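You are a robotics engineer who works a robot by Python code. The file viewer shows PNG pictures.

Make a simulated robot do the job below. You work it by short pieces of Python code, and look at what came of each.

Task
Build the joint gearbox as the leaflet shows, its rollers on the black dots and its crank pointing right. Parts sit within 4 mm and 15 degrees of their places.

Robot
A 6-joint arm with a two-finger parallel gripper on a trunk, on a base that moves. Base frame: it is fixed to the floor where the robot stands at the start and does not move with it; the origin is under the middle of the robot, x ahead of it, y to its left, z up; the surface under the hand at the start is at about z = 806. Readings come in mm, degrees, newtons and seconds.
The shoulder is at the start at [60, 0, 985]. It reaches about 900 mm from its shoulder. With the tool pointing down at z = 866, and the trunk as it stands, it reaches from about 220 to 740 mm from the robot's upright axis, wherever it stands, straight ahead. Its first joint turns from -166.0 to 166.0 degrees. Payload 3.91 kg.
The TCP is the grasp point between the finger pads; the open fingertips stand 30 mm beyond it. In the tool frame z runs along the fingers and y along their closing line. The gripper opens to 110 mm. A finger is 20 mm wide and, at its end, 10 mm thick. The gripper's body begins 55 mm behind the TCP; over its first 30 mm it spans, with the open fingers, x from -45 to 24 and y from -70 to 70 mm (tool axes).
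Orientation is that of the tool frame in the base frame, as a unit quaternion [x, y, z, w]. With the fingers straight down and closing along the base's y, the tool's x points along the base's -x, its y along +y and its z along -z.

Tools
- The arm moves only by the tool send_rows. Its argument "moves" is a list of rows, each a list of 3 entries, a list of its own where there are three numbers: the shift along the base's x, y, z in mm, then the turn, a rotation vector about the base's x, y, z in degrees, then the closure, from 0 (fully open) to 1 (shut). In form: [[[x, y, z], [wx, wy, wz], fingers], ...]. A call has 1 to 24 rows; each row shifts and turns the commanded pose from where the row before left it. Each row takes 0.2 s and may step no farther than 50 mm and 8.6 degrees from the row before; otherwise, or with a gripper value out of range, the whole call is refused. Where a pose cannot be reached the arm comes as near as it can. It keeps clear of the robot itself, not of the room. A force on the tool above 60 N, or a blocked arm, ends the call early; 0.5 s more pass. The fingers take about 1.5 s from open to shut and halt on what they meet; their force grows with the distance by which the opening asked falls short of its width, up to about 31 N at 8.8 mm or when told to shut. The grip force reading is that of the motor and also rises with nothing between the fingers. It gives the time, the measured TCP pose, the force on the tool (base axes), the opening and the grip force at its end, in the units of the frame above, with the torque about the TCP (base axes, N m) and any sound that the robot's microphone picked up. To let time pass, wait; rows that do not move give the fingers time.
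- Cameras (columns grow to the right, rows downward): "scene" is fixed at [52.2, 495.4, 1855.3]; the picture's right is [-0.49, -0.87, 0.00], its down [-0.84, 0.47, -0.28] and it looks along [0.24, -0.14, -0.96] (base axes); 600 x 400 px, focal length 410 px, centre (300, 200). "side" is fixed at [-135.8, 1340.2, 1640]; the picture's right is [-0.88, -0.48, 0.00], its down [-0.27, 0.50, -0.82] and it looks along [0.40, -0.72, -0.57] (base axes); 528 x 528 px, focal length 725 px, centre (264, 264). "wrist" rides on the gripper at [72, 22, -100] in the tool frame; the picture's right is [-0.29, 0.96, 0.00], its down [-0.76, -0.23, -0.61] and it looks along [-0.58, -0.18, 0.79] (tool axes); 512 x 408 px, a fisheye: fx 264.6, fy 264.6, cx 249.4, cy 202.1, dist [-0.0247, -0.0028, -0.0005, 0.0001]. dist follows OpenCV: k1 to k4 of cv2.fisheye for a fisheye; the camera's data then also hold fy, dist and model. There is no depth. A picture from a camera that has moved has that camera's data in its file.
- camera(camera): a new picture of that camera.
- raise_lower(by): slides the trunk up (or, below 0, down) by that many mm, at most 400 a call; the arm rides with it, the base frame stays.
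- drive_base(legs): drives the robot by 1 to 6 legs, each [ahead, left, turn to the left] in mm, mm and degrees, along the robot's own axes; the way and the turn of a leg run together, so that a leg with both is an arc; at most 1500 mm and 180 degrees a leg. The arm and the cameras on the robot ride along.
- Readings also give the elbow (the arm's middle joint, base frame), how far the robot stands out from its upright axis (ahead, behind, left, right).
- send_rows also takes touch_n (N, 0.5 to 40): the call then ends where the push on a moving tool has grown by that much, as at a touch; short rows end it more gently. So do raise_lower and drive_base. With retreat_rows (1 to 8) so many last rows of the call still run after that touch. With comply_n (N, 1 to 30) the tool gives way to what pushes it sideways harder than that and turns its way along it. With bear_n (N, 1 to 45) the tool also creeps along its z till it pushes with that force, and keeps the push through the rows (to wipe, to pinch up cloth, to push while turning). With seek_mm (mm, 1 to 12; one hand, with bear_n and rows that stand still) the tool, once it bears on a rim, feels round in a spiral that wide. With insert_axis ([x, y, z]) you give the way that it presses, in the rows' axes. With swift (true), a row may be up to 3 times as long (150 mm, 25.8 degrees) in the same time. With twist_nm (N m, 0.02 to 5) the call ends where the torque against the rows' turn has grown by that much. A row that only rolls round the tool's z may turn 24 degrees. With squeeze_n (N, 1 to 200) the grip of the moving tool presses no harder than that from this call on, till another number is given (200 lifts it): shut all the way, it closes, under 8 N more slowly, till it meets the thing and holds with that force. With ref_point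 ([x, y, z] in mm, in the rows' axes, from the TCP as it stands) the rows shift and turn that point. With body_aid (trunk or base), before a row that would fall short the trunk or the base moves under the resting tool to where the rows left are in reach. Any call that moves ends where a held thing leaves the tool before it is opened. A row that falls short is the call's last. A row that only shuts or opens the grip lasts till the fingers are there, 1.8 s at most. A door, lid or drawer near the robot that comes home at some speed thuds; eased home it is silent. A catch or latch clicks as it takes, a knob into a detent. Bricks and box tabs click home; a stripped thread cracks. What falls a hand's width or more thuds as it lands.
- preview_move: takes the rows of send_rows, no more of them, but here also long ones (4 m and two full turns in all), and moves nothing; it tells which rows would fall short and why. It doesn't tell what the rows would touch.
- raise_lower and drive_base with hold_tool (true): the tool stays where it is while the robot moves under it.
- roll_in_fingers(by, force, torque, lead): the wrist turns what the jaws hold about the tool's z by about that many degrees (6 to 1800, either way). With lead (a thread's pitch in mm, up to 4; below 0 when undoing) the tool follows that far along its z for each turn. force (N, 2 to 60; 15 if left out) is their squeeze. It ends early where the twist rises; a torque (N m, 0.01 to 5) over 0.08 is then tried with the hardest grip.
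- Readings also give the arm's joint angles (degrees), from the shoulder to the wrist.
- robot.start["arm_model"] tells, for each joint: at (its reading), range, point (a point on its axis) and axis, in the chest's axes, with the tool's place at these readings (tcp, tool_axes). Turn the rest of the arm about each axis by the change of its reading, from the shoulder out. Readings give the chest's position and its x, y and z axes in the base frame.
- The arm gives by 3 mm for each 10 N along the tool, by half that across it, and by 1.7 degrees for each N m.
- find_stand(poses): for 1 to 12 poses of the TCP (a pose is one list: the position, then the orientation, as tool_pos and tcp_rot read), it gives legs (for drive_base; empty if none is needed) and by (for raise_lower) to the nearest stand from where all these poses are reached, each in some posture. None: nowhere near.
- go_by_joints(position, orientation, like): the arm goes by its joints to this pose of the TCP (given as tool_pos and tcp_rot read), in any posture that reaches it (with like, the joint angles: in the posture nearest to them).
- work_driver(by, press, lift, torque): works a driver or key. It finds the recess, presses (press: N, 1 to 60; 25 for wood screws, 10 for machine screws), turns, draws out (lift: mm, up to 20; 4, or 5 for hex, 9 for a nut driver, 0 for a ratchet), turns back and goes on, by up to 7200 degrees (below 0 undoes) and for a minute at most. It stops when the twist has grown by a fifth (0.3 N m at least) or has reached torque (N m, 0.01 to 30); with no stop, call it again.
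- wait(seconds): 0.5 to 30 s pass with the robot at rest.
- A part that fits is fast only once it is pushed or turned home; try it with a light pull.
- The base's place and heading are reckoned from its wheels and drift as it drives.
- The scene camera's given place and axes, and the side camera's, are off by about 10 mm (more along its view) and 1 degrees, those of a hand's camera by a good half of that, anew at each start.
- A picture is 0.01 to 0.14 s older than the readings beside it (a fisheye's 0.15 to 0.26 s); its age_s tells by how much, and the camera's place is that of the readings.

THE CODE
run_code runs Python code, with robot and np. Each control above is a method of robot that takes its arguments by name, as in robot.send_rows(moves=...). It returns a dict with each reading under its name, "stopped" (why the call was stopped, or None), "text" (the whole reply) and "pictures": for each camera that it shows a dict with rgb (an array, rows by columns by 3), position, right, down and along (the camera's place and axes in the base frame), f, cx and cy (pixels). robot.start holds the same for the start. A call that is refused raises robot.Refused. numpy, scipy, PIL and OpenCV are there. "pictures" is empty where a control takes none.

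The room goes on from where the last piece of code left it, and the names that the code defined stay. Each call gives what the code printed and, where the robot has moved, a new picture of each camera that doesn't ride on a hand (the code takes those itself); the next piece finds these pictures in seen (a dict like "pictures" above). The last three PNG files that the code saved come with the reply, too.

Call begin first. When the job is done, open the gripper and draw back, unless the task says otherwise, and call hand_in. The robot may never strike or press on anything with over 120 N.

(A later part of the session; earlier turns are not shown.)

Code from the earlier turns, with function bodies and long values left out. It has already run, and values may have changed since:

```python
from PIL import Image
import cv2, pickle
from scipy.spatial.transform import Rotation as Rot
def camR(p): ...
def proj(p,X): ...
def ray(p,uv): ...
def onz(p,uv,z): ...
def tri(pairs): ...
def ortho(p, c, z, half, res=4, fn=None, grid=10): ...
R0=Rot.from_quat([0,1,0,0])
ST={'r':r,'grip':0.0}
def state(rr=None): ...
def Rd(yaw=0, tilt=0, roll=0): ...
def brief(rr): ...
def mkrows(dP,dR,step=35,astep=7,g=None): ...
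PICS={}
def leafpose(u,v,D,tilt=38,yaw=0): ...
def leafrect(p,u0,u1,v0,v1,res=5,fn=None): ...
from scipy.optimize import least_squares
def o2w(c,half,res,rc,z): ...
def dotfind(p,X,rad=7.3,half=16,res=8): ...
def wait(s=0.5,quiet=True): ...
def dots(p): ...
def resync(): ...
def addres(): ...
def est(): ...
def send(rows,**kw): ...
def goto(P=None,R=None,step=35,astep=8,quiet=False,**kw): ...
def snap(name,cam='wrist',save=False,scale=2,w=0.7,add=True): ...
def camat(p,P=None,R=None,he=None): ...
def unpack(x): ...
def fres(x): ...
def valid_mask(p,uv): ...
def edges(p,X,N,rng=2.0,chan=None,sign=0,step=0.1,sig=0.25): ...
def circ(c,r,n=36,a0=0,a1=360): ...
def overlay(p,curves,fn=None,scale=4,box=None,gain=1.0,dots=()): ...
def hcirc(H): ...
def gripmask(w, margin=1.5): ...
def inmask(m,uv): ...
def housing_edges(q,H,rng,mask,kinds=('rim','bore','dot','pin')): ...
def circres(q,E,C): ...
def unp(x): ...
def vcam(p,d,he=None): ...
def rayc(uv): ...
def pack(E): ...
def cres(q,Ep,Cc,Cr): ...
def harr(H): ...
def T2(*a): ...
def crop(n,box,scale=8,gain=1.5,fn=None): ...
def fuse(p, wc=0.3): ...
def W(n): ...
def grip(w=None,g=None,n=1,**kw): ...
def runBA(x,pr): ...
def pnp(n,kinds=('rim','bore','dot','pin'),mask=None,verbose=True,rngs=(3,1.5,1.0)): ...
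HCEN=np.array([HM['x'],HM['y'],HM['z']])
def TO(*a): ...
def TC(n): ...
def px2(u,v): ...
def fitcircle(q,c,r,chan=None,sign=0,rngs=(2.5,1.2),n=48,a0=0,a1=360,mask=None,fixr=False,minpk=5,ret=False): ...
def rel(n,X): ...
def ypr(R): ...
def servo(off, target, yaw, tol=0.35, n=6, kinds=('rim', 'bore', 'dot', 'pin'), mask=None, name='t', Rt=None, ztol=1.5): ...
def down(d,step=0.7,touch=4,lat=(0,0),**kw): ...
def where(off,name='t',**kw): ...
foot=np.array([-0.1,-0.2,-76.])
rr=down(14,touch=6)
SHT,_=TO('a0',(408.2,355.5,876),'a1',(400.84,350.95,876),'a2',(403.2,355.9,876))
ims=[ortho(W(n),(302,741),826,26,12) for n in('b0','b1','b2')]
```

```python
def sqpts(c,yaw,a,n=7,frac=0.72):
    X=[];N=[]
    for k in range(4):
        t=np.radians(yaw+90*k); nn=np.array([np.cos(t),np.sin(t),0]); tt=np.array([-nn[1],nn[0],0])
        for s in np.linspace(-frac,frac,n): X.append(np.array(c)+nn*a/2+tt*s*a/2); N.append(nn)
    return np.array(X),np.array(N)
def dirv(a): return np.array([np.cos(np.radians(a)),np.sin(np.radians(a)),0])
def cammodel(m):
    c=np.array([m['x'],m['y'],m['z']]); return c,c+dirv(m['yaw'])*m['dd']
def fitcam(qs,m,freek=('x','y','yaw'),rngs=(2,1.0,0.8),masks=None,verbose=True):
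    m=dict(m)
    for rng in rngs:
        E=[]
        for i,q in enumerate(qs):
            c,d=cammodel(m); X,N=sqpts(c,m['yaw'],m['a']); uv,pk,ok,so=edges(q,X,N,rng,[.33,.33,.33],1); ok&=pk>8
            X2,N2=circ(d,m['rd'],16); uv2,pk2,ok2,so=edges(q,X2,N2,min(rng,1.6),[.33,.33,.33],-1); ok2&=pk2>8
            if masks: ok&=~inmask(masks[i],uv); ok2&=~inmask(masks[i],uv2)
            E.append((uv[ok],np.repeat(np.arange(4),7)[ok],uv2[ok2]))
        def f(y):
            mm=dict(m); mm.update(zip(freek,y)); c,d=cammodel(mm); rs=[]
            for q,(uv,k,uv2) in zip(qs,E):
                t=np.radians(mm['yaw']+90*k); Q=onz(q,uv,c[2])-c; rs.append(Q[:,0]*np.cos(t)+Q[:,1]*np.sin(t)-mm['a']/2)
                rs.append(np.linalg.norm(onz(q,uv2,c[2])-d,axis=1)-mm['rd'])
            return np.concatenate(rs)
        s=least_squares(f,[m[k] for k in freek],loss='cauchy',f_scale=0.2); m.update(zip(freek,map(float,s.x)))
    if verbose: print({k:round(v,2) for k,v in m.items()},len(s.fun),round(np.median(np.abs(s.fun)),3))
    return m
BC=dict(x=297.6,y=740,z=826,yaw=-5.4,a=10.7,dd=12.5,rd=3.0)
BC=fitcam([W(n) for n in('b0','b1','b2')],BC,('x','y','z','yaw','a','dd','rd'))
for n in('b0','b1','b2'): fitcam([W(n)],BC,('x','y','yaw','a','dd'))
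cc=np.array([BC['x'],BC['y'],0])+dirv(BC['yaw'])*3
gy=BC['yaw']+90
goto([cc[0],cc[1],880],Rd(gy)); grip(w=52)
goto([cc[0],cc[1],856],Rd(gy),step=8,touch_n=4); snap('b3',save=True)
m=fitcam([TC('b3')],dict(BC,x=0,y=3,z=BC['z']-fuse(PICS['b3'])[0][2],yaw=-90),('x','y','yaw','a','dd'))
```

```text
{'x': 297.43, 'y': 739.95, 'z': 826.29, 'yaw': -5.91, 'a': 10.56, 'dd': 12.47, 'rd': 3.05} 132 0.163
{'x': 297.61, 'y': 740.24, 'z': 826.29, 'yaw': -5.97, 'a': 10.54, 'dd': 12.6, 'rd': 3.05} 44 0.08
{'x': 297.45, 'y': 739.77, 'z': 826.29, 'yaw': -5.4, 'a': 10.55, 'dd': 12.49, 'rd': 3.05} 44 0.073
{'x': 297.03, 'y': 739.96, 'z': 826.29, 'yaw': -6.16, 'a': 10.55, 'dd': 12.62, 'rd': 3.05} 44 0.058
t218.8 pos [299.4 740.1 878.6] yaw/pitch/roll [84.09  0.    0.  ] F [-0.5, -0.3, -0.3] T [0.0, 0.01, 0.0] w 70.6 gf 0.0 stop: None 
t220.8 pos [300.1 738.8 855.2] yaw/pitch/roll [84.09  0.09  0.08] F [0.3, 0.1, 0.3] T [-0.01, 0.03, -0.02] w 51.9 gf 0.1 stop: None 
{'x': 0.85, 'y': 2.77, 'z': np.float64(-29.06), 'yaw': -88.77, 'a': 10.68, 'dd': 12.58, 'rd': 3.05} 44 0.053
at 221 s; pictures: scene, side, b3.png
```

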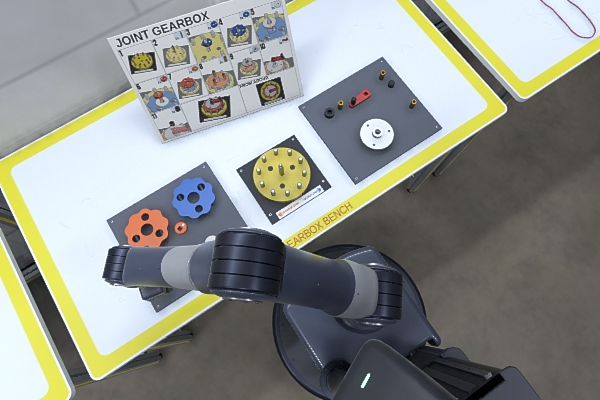

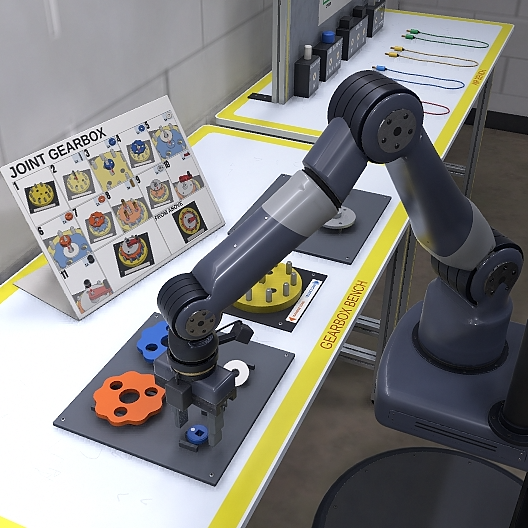

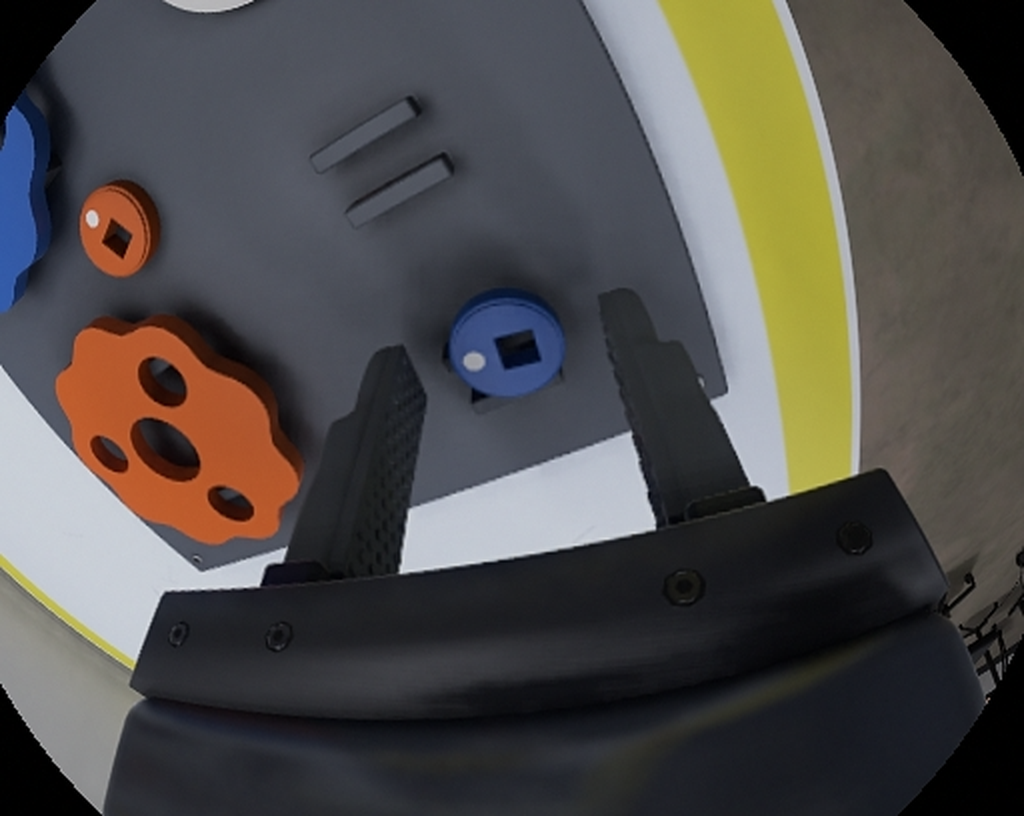

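```python
def opx(c,half,res,u,v,z): return (c[0]+half-v/res,c[1]+half-u/res,z)
print('rail top',TO('b0',opx((302,741),26,12,115,156,826),'b1',opx((302,741),26,12,798-624,120,826),'b2',opx((302,741),26,12,1322-1248,119,826)))
P,R=fuse(PICS['b3'])
dz=P[2]-(826.3-8.3+30)
d=(R*R0.inv()).apply([0.8,0,0])
down(dz,step=1.5,touch=3,lat=d[:2])
snap('b4'); print(fuse(PICS['b4'])[0])
brief(grip(g=1.0,squeeze_n=20)); snap('b5'); brief(ST['r'])
zc=BC['z']-fuse(PICS['b5'])[0][2]
m=fitcam([TC('b5')],dict(BC,x=0,y=3,z=zc,yaw=-90),('x','y','yaw','a','dd'))
goto(est()[0]+[0,0,25],step=6); snap('b6',save=True)
m=fitcam([TC('b6')],dict(BC,x=0,y=3,z=zc,yaw=-90),('x','y','yaw','a','dd'))
```

```text
rail top (array([319.68, 757.51, 817.72]), [0.40764859907032636, 0.21714558854291804, 0.5200109096472649])
t222.8 pos [299.1 739.7 848. ] yaw/pitch/roll [84.09  0.09  0.08] F [-0.5, 0.2, -0.2] T [-0.01, 0.0, 0.0] w 51.9 gf 0.1 stop: None 
[299.79 740.02 848.03]
t224.9 pos [299.3 739.7 848.3] yaw/pitch/roll [84.09 -0.09 -0.08] F [0.6, -0.1, -0.5] T [0.01, -0.01, 0.04] w 30.8 gf 17.9 stop: None 
t225.6 pos [299.2 739.7 848.2] yaw/pitch/roll [84.09  0.    0.  ] F [0.5, 0.6, -1.2] T [0.01, 0.03, -0.01] w 30.8 gf 18.1 stop: None 
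{'x': 0.11, 'y': 3.09, 'z': np.float64(-21.97), 'yaw': -89.13, 'a': 10.67, 'dd': 12.5, 'rd': 3.05} 44 0.059
t226.9 pos [300.1 739.8 873.5] yaw/pitch/roll [84.09  0.    0.  ] F [-0.1, -0.1, 0.1] T [0.0, 0.04, -0.01] w 30.8 gf 18.2 stop: None 
{'x': 0.16, 'y': 3.11, 'z': np.float64(-21.97), 'yaw': -89.35, 'a': 10.68, 'dd': 12.52, 'rd': 3.05} 44 0.083
at 228 s; pictures: scene, side, b6.png
```

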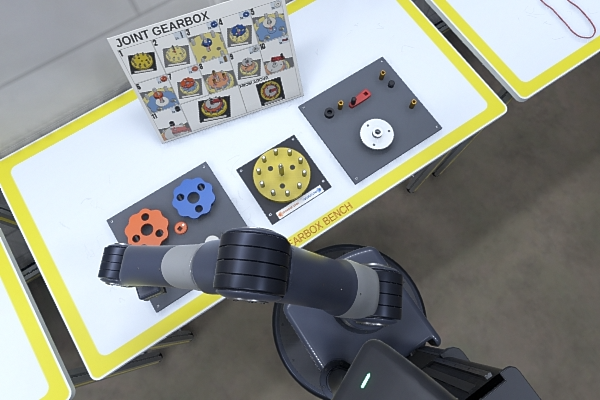

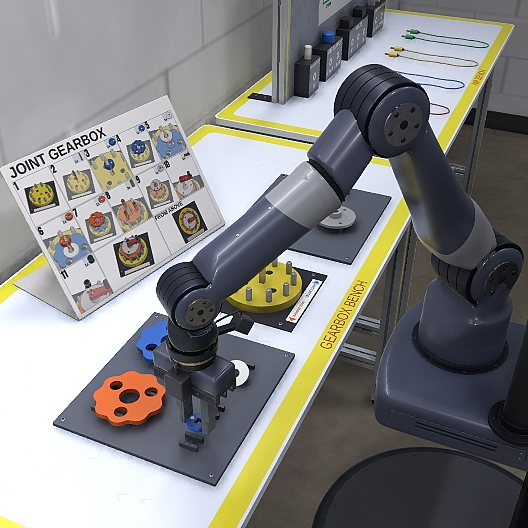

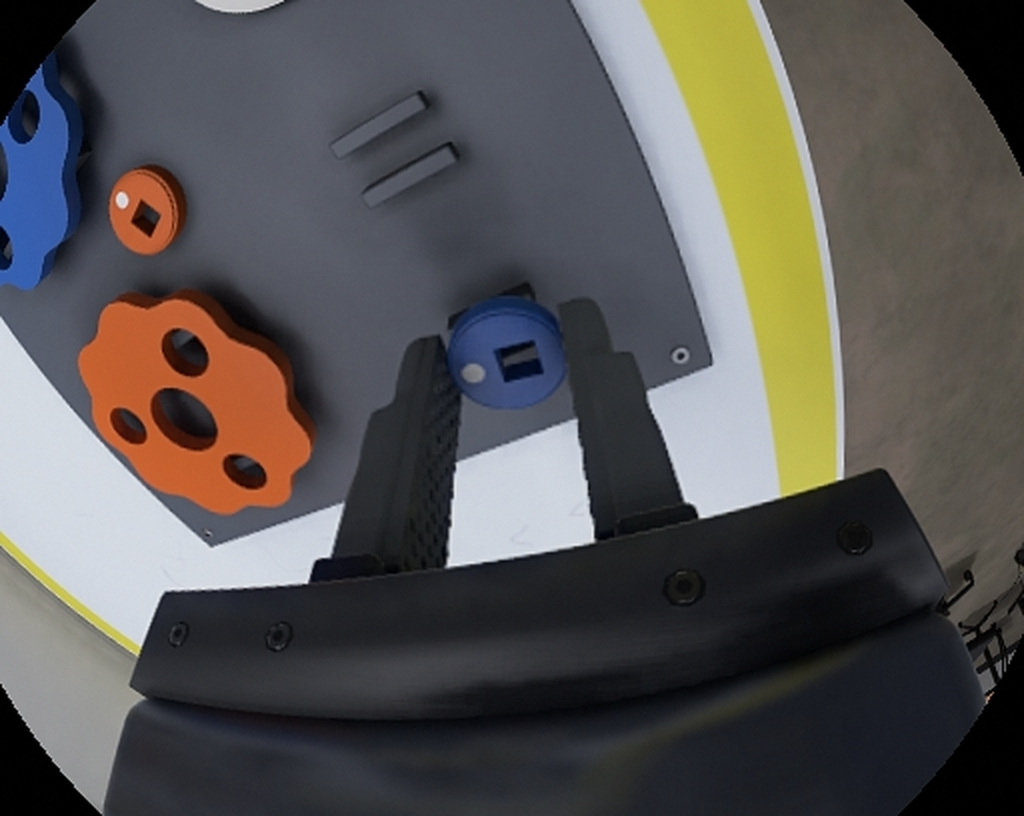

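```python
def heldmask(c,r,z0,z1):
    q=camat({'model':'fisheye','dist':PICS['c0']['dist']},np.zeros(3),R0); m=np.zeros((408,512),np.uint8)
    pts=np.vstack([circ((c[0],c[1],z),r+1.5)[0] for z in(z0,z1)]); cv2.fillConvexPoly(m,cv2.convexHull(proj(q,pts).astype(np.int32)),1); return m>0
hm=heldmask((0,0),16,-22,-31)
goto([310,730,950],quiet=True)
goto([402,354,950],Rd(3.7))
hole=np.array([0.15,3.1,-31.])
servo(hole,[HCEN[0],HCEN[1],SHT[2]+4],3.7,mask=hm,tol=0.6)
m=fitcam([TC('t')],dict(BC,x=0,y=3,z=zc,yaw=-90),('x','y','yaw','a','dd'))
down(11.5,step=1,touch=3); where(hole,mask=hm); crop('t',(205,130,305,220),10,gain=1.4,fn='o.png');
```

```text
t231.5 pos [401.5 354.8 949.6] yaw/pitch/roll [ 3.55  0.01 -0.23] F [-0.1, -1.0, -0.2] T [-0.02, 0.02, 0.0] w 30.8 gf 17.9 stop: None 
 servo err [  0.42  -0.63 -28.04] rot [0.07 0.13 0.13]
 servo err [-2.04 -0.89  0.63] rot [0.08 0.1  0.12]
 servo err [0.66 0.36 0.05] rot [0.09 0.09 0.14]
 servo err [-0.42  0.87  0.12] rot [0.1  0.13 0.11]
 servo err [1.15 0.03 0.32] rot [0.05 0.09 0.11]
 servo err [ 0.32 -0.86 -0.57] rot [0.11 0.1  0.11]
{'x': 0.86, 'y': 4.01, 'z': np.float64(-21.97), 'yaw': -92.39, 'a': 9.09, 'dd': 13.44, 'rd': 3.05} 34 0.069
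t241.9 pos [401.4 352.7 910.9] yaw/pitch/roll [ 3.67 -0.11 -0.23] F [-1.6, 0.5, -0.7] T [0.01, 0.02, 0.0] w 30.8 gf 18.2 stop: None 
  point vs housing centre [-0.48 -0.6  59.44] ypr [ 3.58 -0.12 -0.12] meanF [0.07, -0.3, -0.2] T [-0.01, -0.01, -0.02] w 30.8
at 243 s; pictures: scene, side, o.png
```

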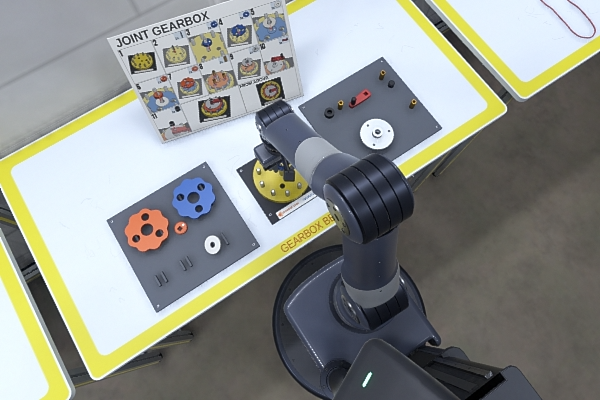

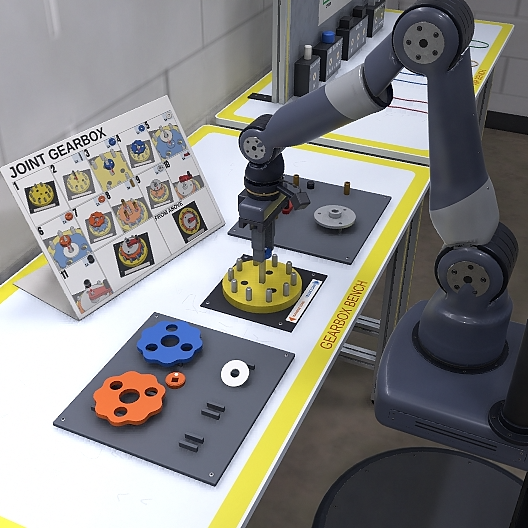

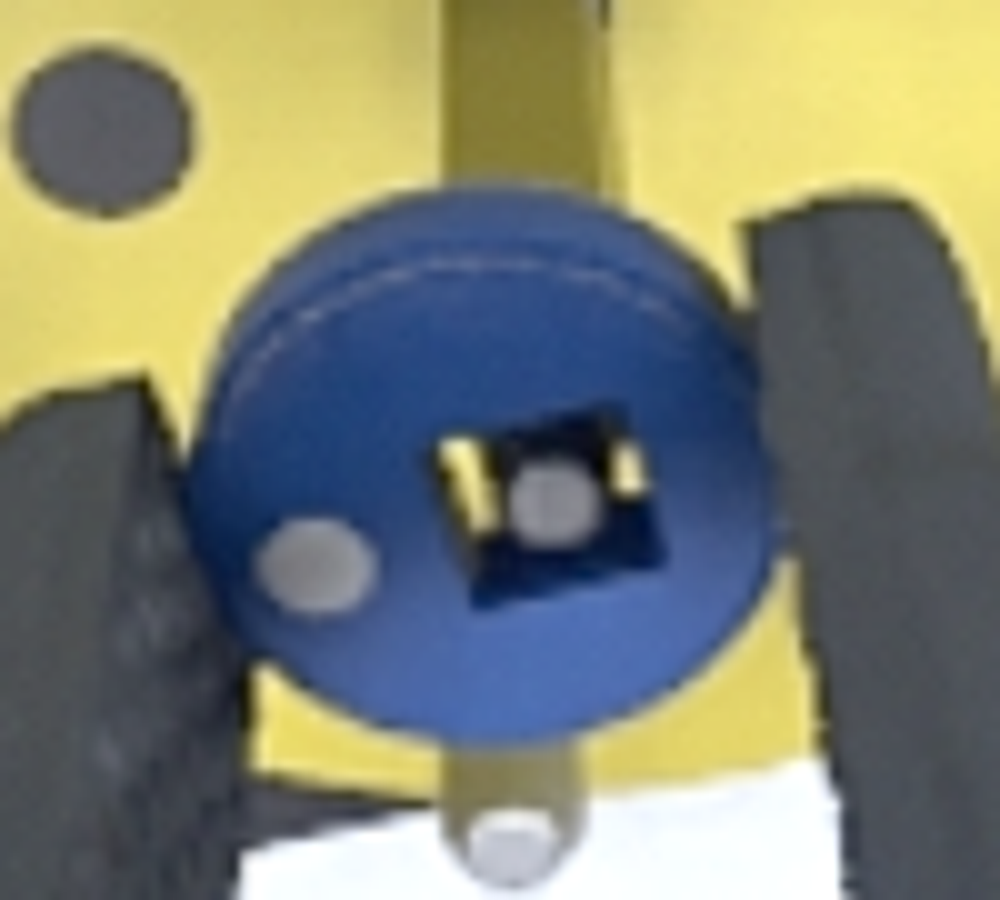

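```python
down(9,step=0.6,touch=4,lat=(0.5,0.5)); where(hole,mask=hm); crop('t',(205,130,305,220),10,gain=1.4,fn='o.png');
```

```text
t245.9 pos [402.1 353.4 901. ] yaw/pitch/roll [ 3.67  0.01 -0.23] F [-0.2, 0.6, 0.0] T [0.01, -0.05, 0.0] w 30.8 gf 18.4 stop: None 
  point vs housing centre [ 0.1  0.3 50.5] ypr [ 3.58 -0.15 -0.1 ] meanF [-0.02, -0.1, 0.1] T [0.01, 0.02, 0.04] w 30.8
at 247 s; pictures: scene, side, o.png
```

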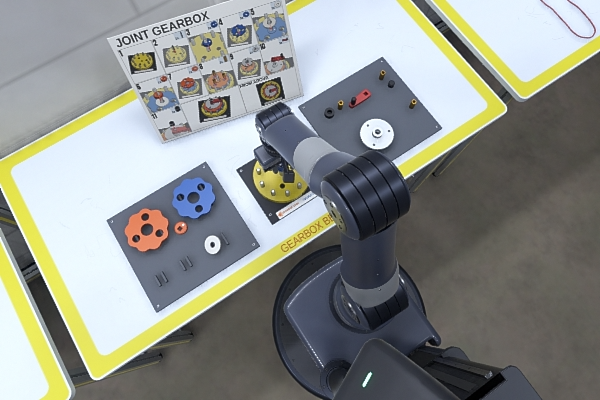

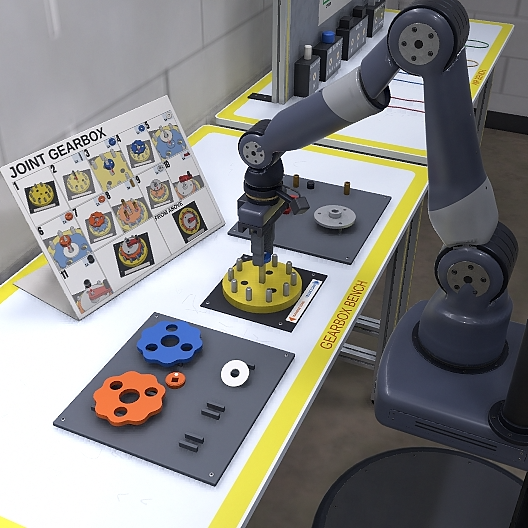

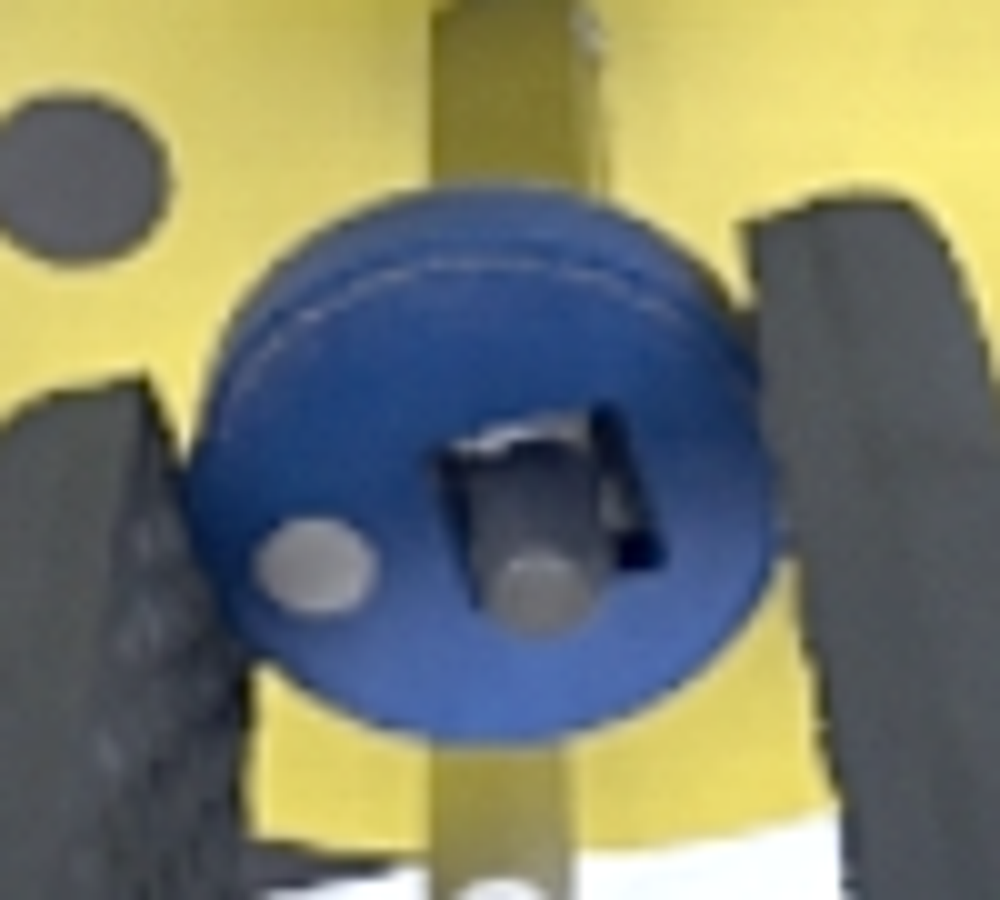

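```python
rr=down(22,step=1.5,touch=5); e=where(hole,mask=hm)
if not rr['stopped']:
    rr=down(e[2]-5,step=1.5,touch=5,lat=-0.5*e[:2]); e=where(hole,mask=hm)
if not rr['stopped']:
    rr=down(e[2]+4,step=0.6,touch=4); e=where(hole,mask=hm)
crop('t',(185,110,325,240),8,gain=1.4,fn='o.png');
```

```text
t250.1 pos [401.6 354.1 878.6] yaw/pitch/roll [ 3.67  0.01 -0.23] F [-0.5, -0.2, 0.2] T [0.0, 0.01, 0.02] w 30.8 gf 18.3 stop: None 
  point vs housing centre [ 0.47  0.92 27.73] ypr [ 3.57 -0.14 -0.14] meanF [-0.49, -0.32, 0.18] T [-0.01, 0.03, 0.02] w 30.8
t254.4 pos [402.  352.1 856.7] yaw/pitch/roll [ 3.67  0.01 -0.23] F [0.0, 0.0, 0.6] T [0.05, 0.01, 0.0] w 30.8 gf 18.2 stop: None 
  point vs housing centre [ 0.32 -0.57  5.39] ypr [ 3.57 -0.12 -0.14] meanF [-0.02, 0.45, -0.15] T [0.0, 0.01, 0.01] w 30.8
t258.4 pos [403.  353.5 850.9] yaw/pitch/roll [ 3.67  0.   -0.11] F [-0.5, 1.3, 1.7] T [0.09, 0.03, -0.02] w 30.8 gf 18.4 stop: stopped in row 14: the force on the tool changed by as much as was asked; the commanded pose now lies on the row's line, as far along as the tool got 
  point vs housing centre [ 0.47 -0.45 -1.  ] ypr [ 3.58 -0.05 -0.13] meanF [-0.99, -0.72, 1.74] T [0.03, 0.07, 0.02] w 30.8
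at 259 s; pictures: scene, side, o.png
```

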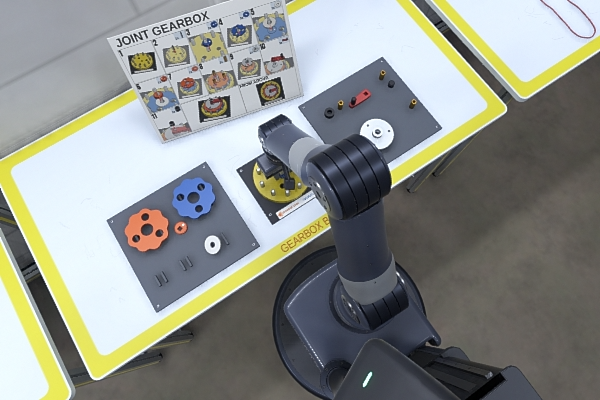

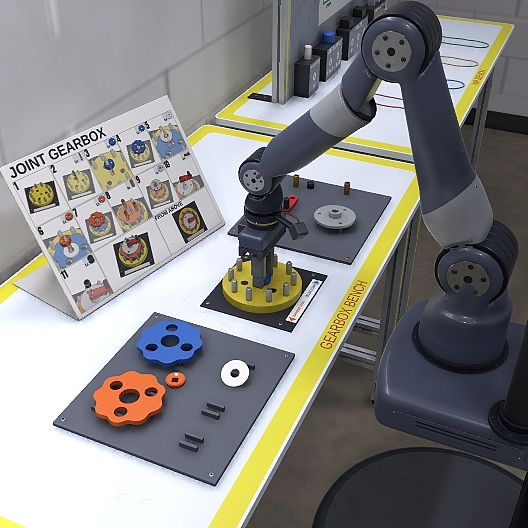

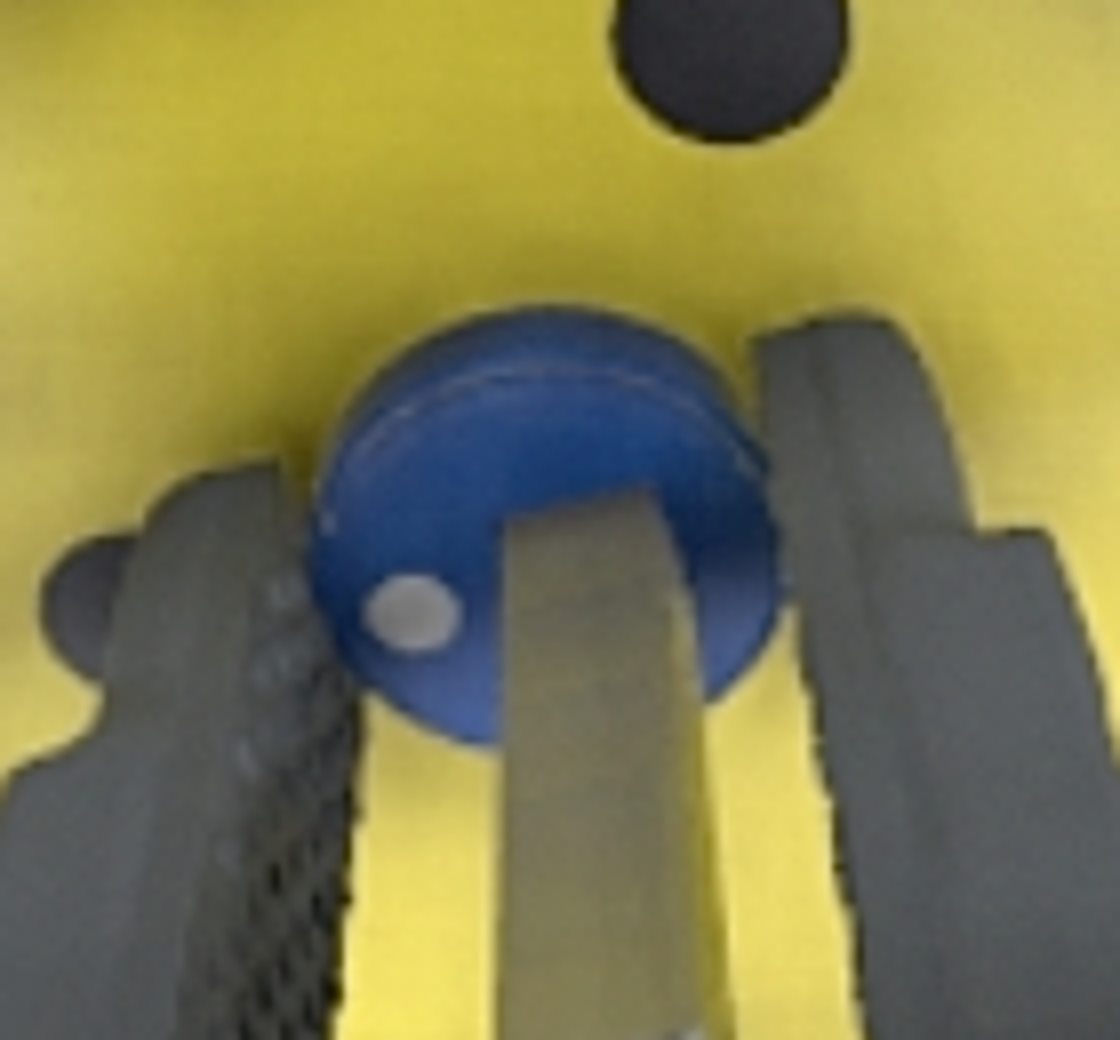

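```python
send([[[0,0,0.8],[0,0,0],1.0]]); brief(grip(w=44)); goto(est()[0]+[0,0,80],step=15)
grip(w=110)
snap('a3'); pnp('a3')
goto([420,357,935],Rd(4.4,-22)); snap('a4'); pnp('a4')
def dotpos(n,X,r=3.05): return fitcircle(W(n),X,r,[.33,.33,.33],-1,rngs=(1.6,1),n=20)
for n in('a3','a4'):
    c=dotpos(n,HCEN+dirv(-85.57)*12.5+[0,0,8]); d=c[0]-HCEN; print(c,d,np.degrees(np.arctan2(d[1],d[0])))
Image.fromarray(np.hstack([ortho(W(n),HCEN[:2],828.3,30,12) for n in('a3','a4')])).save('o.png')
goto([430,450,950],Rd(4.4),quiet=True)
goto([470,591,900],Rd(0)); snap('d0')
goto([454,600,900],Rd(90)); snap('d1')
goto([440,740,900],Rd(90)); snap('d2')
goto([450,730,900],Rd(0)); snap('d3')
```

```text
t260.3 pos [402.3 352.6 850.5] yaw/pitch/roll [3.55 0.   0.  ] F [-0.2, -0.1, -0.4] T [-0.02, 0.02, 0.02] w 43.7 gf 0.1 stop: None 
t261.8 pos [400.3 354.4 931.9] yaw/pitch/roll [ 3.55 -0.11 -0.  ] F [-0.3, 0.1, 0.0] T [0.0, -0.03, -0.02] w 43.7 gf 0.1 stop: None 
a3 pnp [400.74 354.15 932.66] [ 3.54 -0.13 -0.02] d [-0.14  0.47  0.49  0.07 -0.05 -0.04] n 267 med 0.10
t264.8 pos [420.5 357.4 934.9] yaw/pitch/roll [ 4.18 21.91  0.46] F [-1.3, 0.3, 0.2] T [-0.04, 0.03, 0.03] w 109.9 gf 0.0 stop: None 
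a4 pnp [420.42 357.11 935.31] [ 4.17 21.92  0.44] d [ 0.19 -0.02  0.22  0.08  0.01 -0.09] n 288 med 0.11
(array([403.41, 344.27, 828.32]), np.float64(3.0257147842942533), 20, 0.03) [  1.36 -12.6    8.  ] -83.85201134705899
(array([403.29, 344.37, 828.32]), np.float64(3.133249604367289), 15, 0.12) [  1.24 -12.51   8.  ] -84.35859020854488
t268.7 pos [470.4 590.1 897.5] yaw/pitch/roll [0.11 0.11 0.23] F [-0.4, 0.5, 0.2] T [-0.01, 0.02, 0.02] w 109.9 gf 0.1 stop: None 
t272.1 pos [453.  599.3 898.4] yaw/pitch/roll [90.    0.    0.32] F [0.0, 0.8, 0.0] T [-0.02, 0.0, -0.04] w 109.9 gf 0.1 stop: None 
t274.3 pos [440.4 741.2 897.2] yaw/pitch/roll [89.84  0.08  0.41] F [-0.3, 0.3, -0.4] T [-0.03, 0.0, 0.01] w 109.9 gf 0.1 stop: None 
t277.9 pos [450.  731.1 899.2] yaw/pitch/roll [-0.11  0.46  0.11] F [0.4, 0.0, 0.0] T [0.0, 0.03, 0.03] w 109.9 gf 0.0 stop: None
at 279 s; pictures: scene, side, o.png
```

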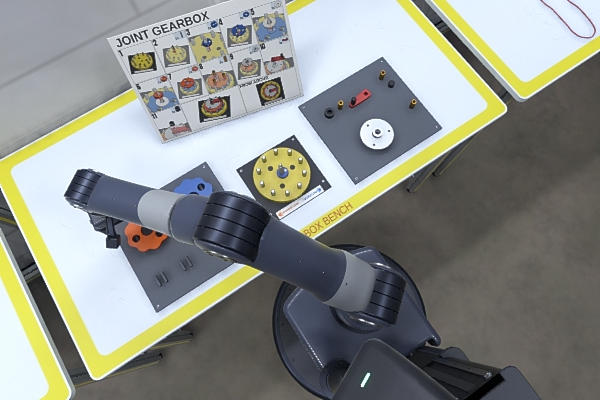

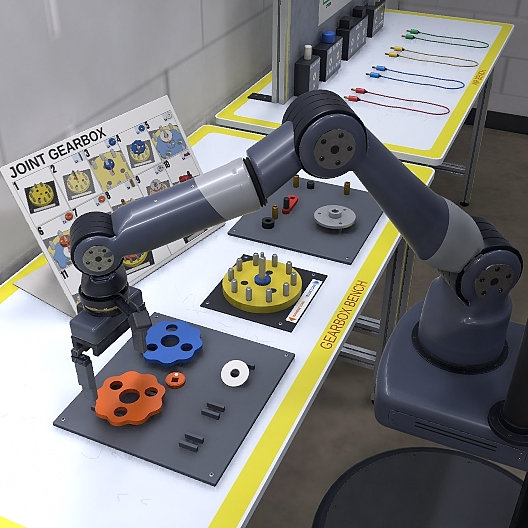

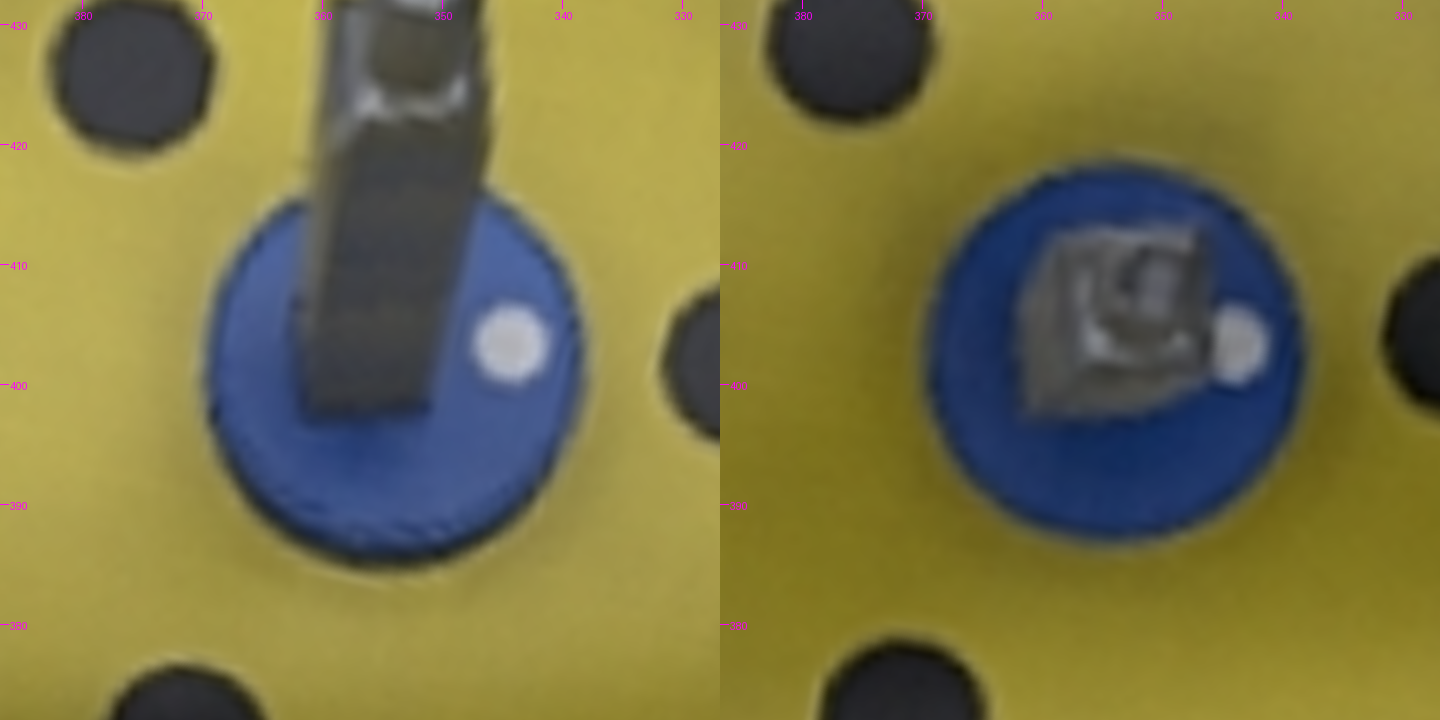

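```python
def cyc(n=180,R=60,e=3,rp=6.3):
    # outline with a valley on +x
    t=np.linspace(0,2*np.pi,n,endpoint=False)
    P=np.stack([R*np.cos(t)-e*np.cos(10*t),R*np.sin(t)-e*np.sin(10*t)],-1)
    T=np.stack([-R*np.sin(t)+10*e*np.sin(10*t),R*np.cos(t)-10*e*np.cos(10*t)],-1); T/=np.linalg.norm(T,axis=1)[:,None]
    N=np.stack([T[:,1],-T[:,0]],-1); return P-rp*N,N
def rot2(P,a):
    c,s=np.cos(np.radians(a)),np.sin(np.radians(a)); return P@np.array([[c,s],[-s,c]])
def discframe(m):
    R=Rot.from_euler('x',m.get('rx',0),degrees=True)*Rot.from_euler('y',m.get('ry',0),degrees=True)*Rot.from_euler('z',m['yaw'],degrees=True)
    return np.array([m['x'],m['y'],m['z']]),R.as_matrix()
def disclocal(m):
    P,N=cyc(144,m['R'],m['e'],m['rp']); P=rot2(P,m['lob']); N=rot2(N,m['lob'])
    Ps=[P];Ns=[N];K=[np.zeros(len(P))]
    X,Nn=circ((0,0,0),m['rc'],40); Ps.append(X[:,:2]); Ns.append(-Nn[:,:2]); K.append(np.ones(40))
    for k in range(3):
        X,Nn=circ(dirv(120*k)*m['Rd'],m['rh'],24); Ps.append(X[:,:2]); Ns.append(-Nn[:,:2]); K.append(np.full(24,2+k))
    P=np.vstack(Ps);N=np.vstack(Ns); z=np.zeros((len(P),1)); return np.hstack([P,z]),np.hstack([N,z]),np.concatenate(K)
def onplane(q,uv,c,n):
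    d=ray(q,uv); t=((c-q['position'])@n)/(d@n); return q['position']+d*t[:,None]
def fitdisc(qs,m,freek=('x','y','yaw'),rngs=(2.5,1.2,0.8),masks=None,chan=None,verbose=True,silonly=True,use=(0,1,2,3,4),show=None):
    m=dict(m); chan=chan or m['chan']
    for rng in rngs:
        E=[]
        for i,q in enumerate(qs):
            c,M=discframe(m); L,Nl,K=disclocal(m); X=c+L@M.T; N=Nl@M.T
            uv,pk,ok,so=edges(q,X,N,rng,chan,-1); ok&=(pk>8)&np.isin(K,use)
            if silonly: ok&=((q['position']-X)*N).sum(1)<3
            mk=masks[i] if masks else gripmask(q['w']); ok&=~inmask(mk,uv)
            E.append((uv[ok],ok))
        def f(y):
            mm=dict(m); mm.update(zip(freek,y)); c,M=discframe(mm); L,Nl,K=disclocal(mm); X=c+L@M.T; N=Nl@M.T
            return np.concatenate([((onplane(q,uv,c,M[:,2])-X[ok])*N[ok]).sum(1) for q,(uv,ok) in zip(qs,E)])
        s=least_squares(f,[m.get(k,0) for k in freek],loss='cauchy',f_scale=0.2*rng); m.update(zip(freek,map(float,s.x)))
    if verbose: print({k:round(v,2) for k,v in m.items() if k in freek or k=='z'},len(s.fun),round(np.median(np.abs(s.fun)),3))
    if show:
        c,M=discframe(m); overlay(qs[0],[c+disclocal(m)[0]@M.T],show,4,gain=1.3,dots=E[0][0])
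    return m
BD=dict(x=454.5,y=590.3,z=824.5,yaw=180,lob=0,R=60,e=3,rp=6.3,rc=16.3,Rd=34,rh=10.4,chan=[-.5,0,1])
OD=dict(x=434.8,y=730.2,z=824.5,yaw=105,lob=20,R=60,e=3,rp=6.3,rc=16.3,Rd=34,rh=10.4,chan=[1,0,-.5])
BD=fitdisc([W(n) for n in('d0','d1','q0','q3')],BD,('x','y','z','yaw','rp','rc','rh'),show='o.png')
OD=fitdisc([W(n) for n in('d3','d2','q0')],OD,('x','y','z','yaw','rp','rc','rh'),show='o2.png')
for n in('d0','d1'): fitdisc([W(n)],BD,('x','y','z','yaw','rp','rc','rh','e','lob'))
for n in('d2','d3'): fitdisc([W(n)],OD,('x','y','z','yaw','rp','rc','rh','e','lob'))
```

```text
{'x': 453.8, 'y': 590.27, 'z': 824.71, 'yaw': 179.54, 'rp': 6.29, 'rc': 16.44, 'rh': 10.37} 542 0.26
{'x': 434.27, 'y': 728.71, 'z': 827.38, 'yaw': 104.57, 'rp': 7.0, 'rc': 16.12, 'rh': 10.28} 394 0.248
{'x': 453.61, 'y': 589.1, 'z': 826.79, 'yaw': 179.54, 'lob': -0.01, 'e': 2.77, 'rp': 6.63, 'rc': 16.23, 'rh': 10.35} 180 0.059
{'x': 453.27, 'y': 589.48, 'z': 825.9, 'yaw': 179.53, 'lob': 0.0, 'e': 2.76, 'rp': 6.64, 'rc': 16.24, 'rh': 10.34} 167 0.056
{'x': 434.43, 'y': 729.03, 'z': 826.51, 'yaw': 104.57, 'lob': 20.01, 'e': 2.79, 'rp': 6.63, 'rc': 16.22, 'rh': 10.29} 170 0.067
{'x': 433.72, 'y': 728.11, 'z': 826.42, 'yaw': 104.45, 'lob': 19.97, 'e': 2.76, 'rp': 6.63, 'rc': 16.23, 'rh': 10.31} 173 0.055
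at 279 s; pictures: o.png, o2.png
```

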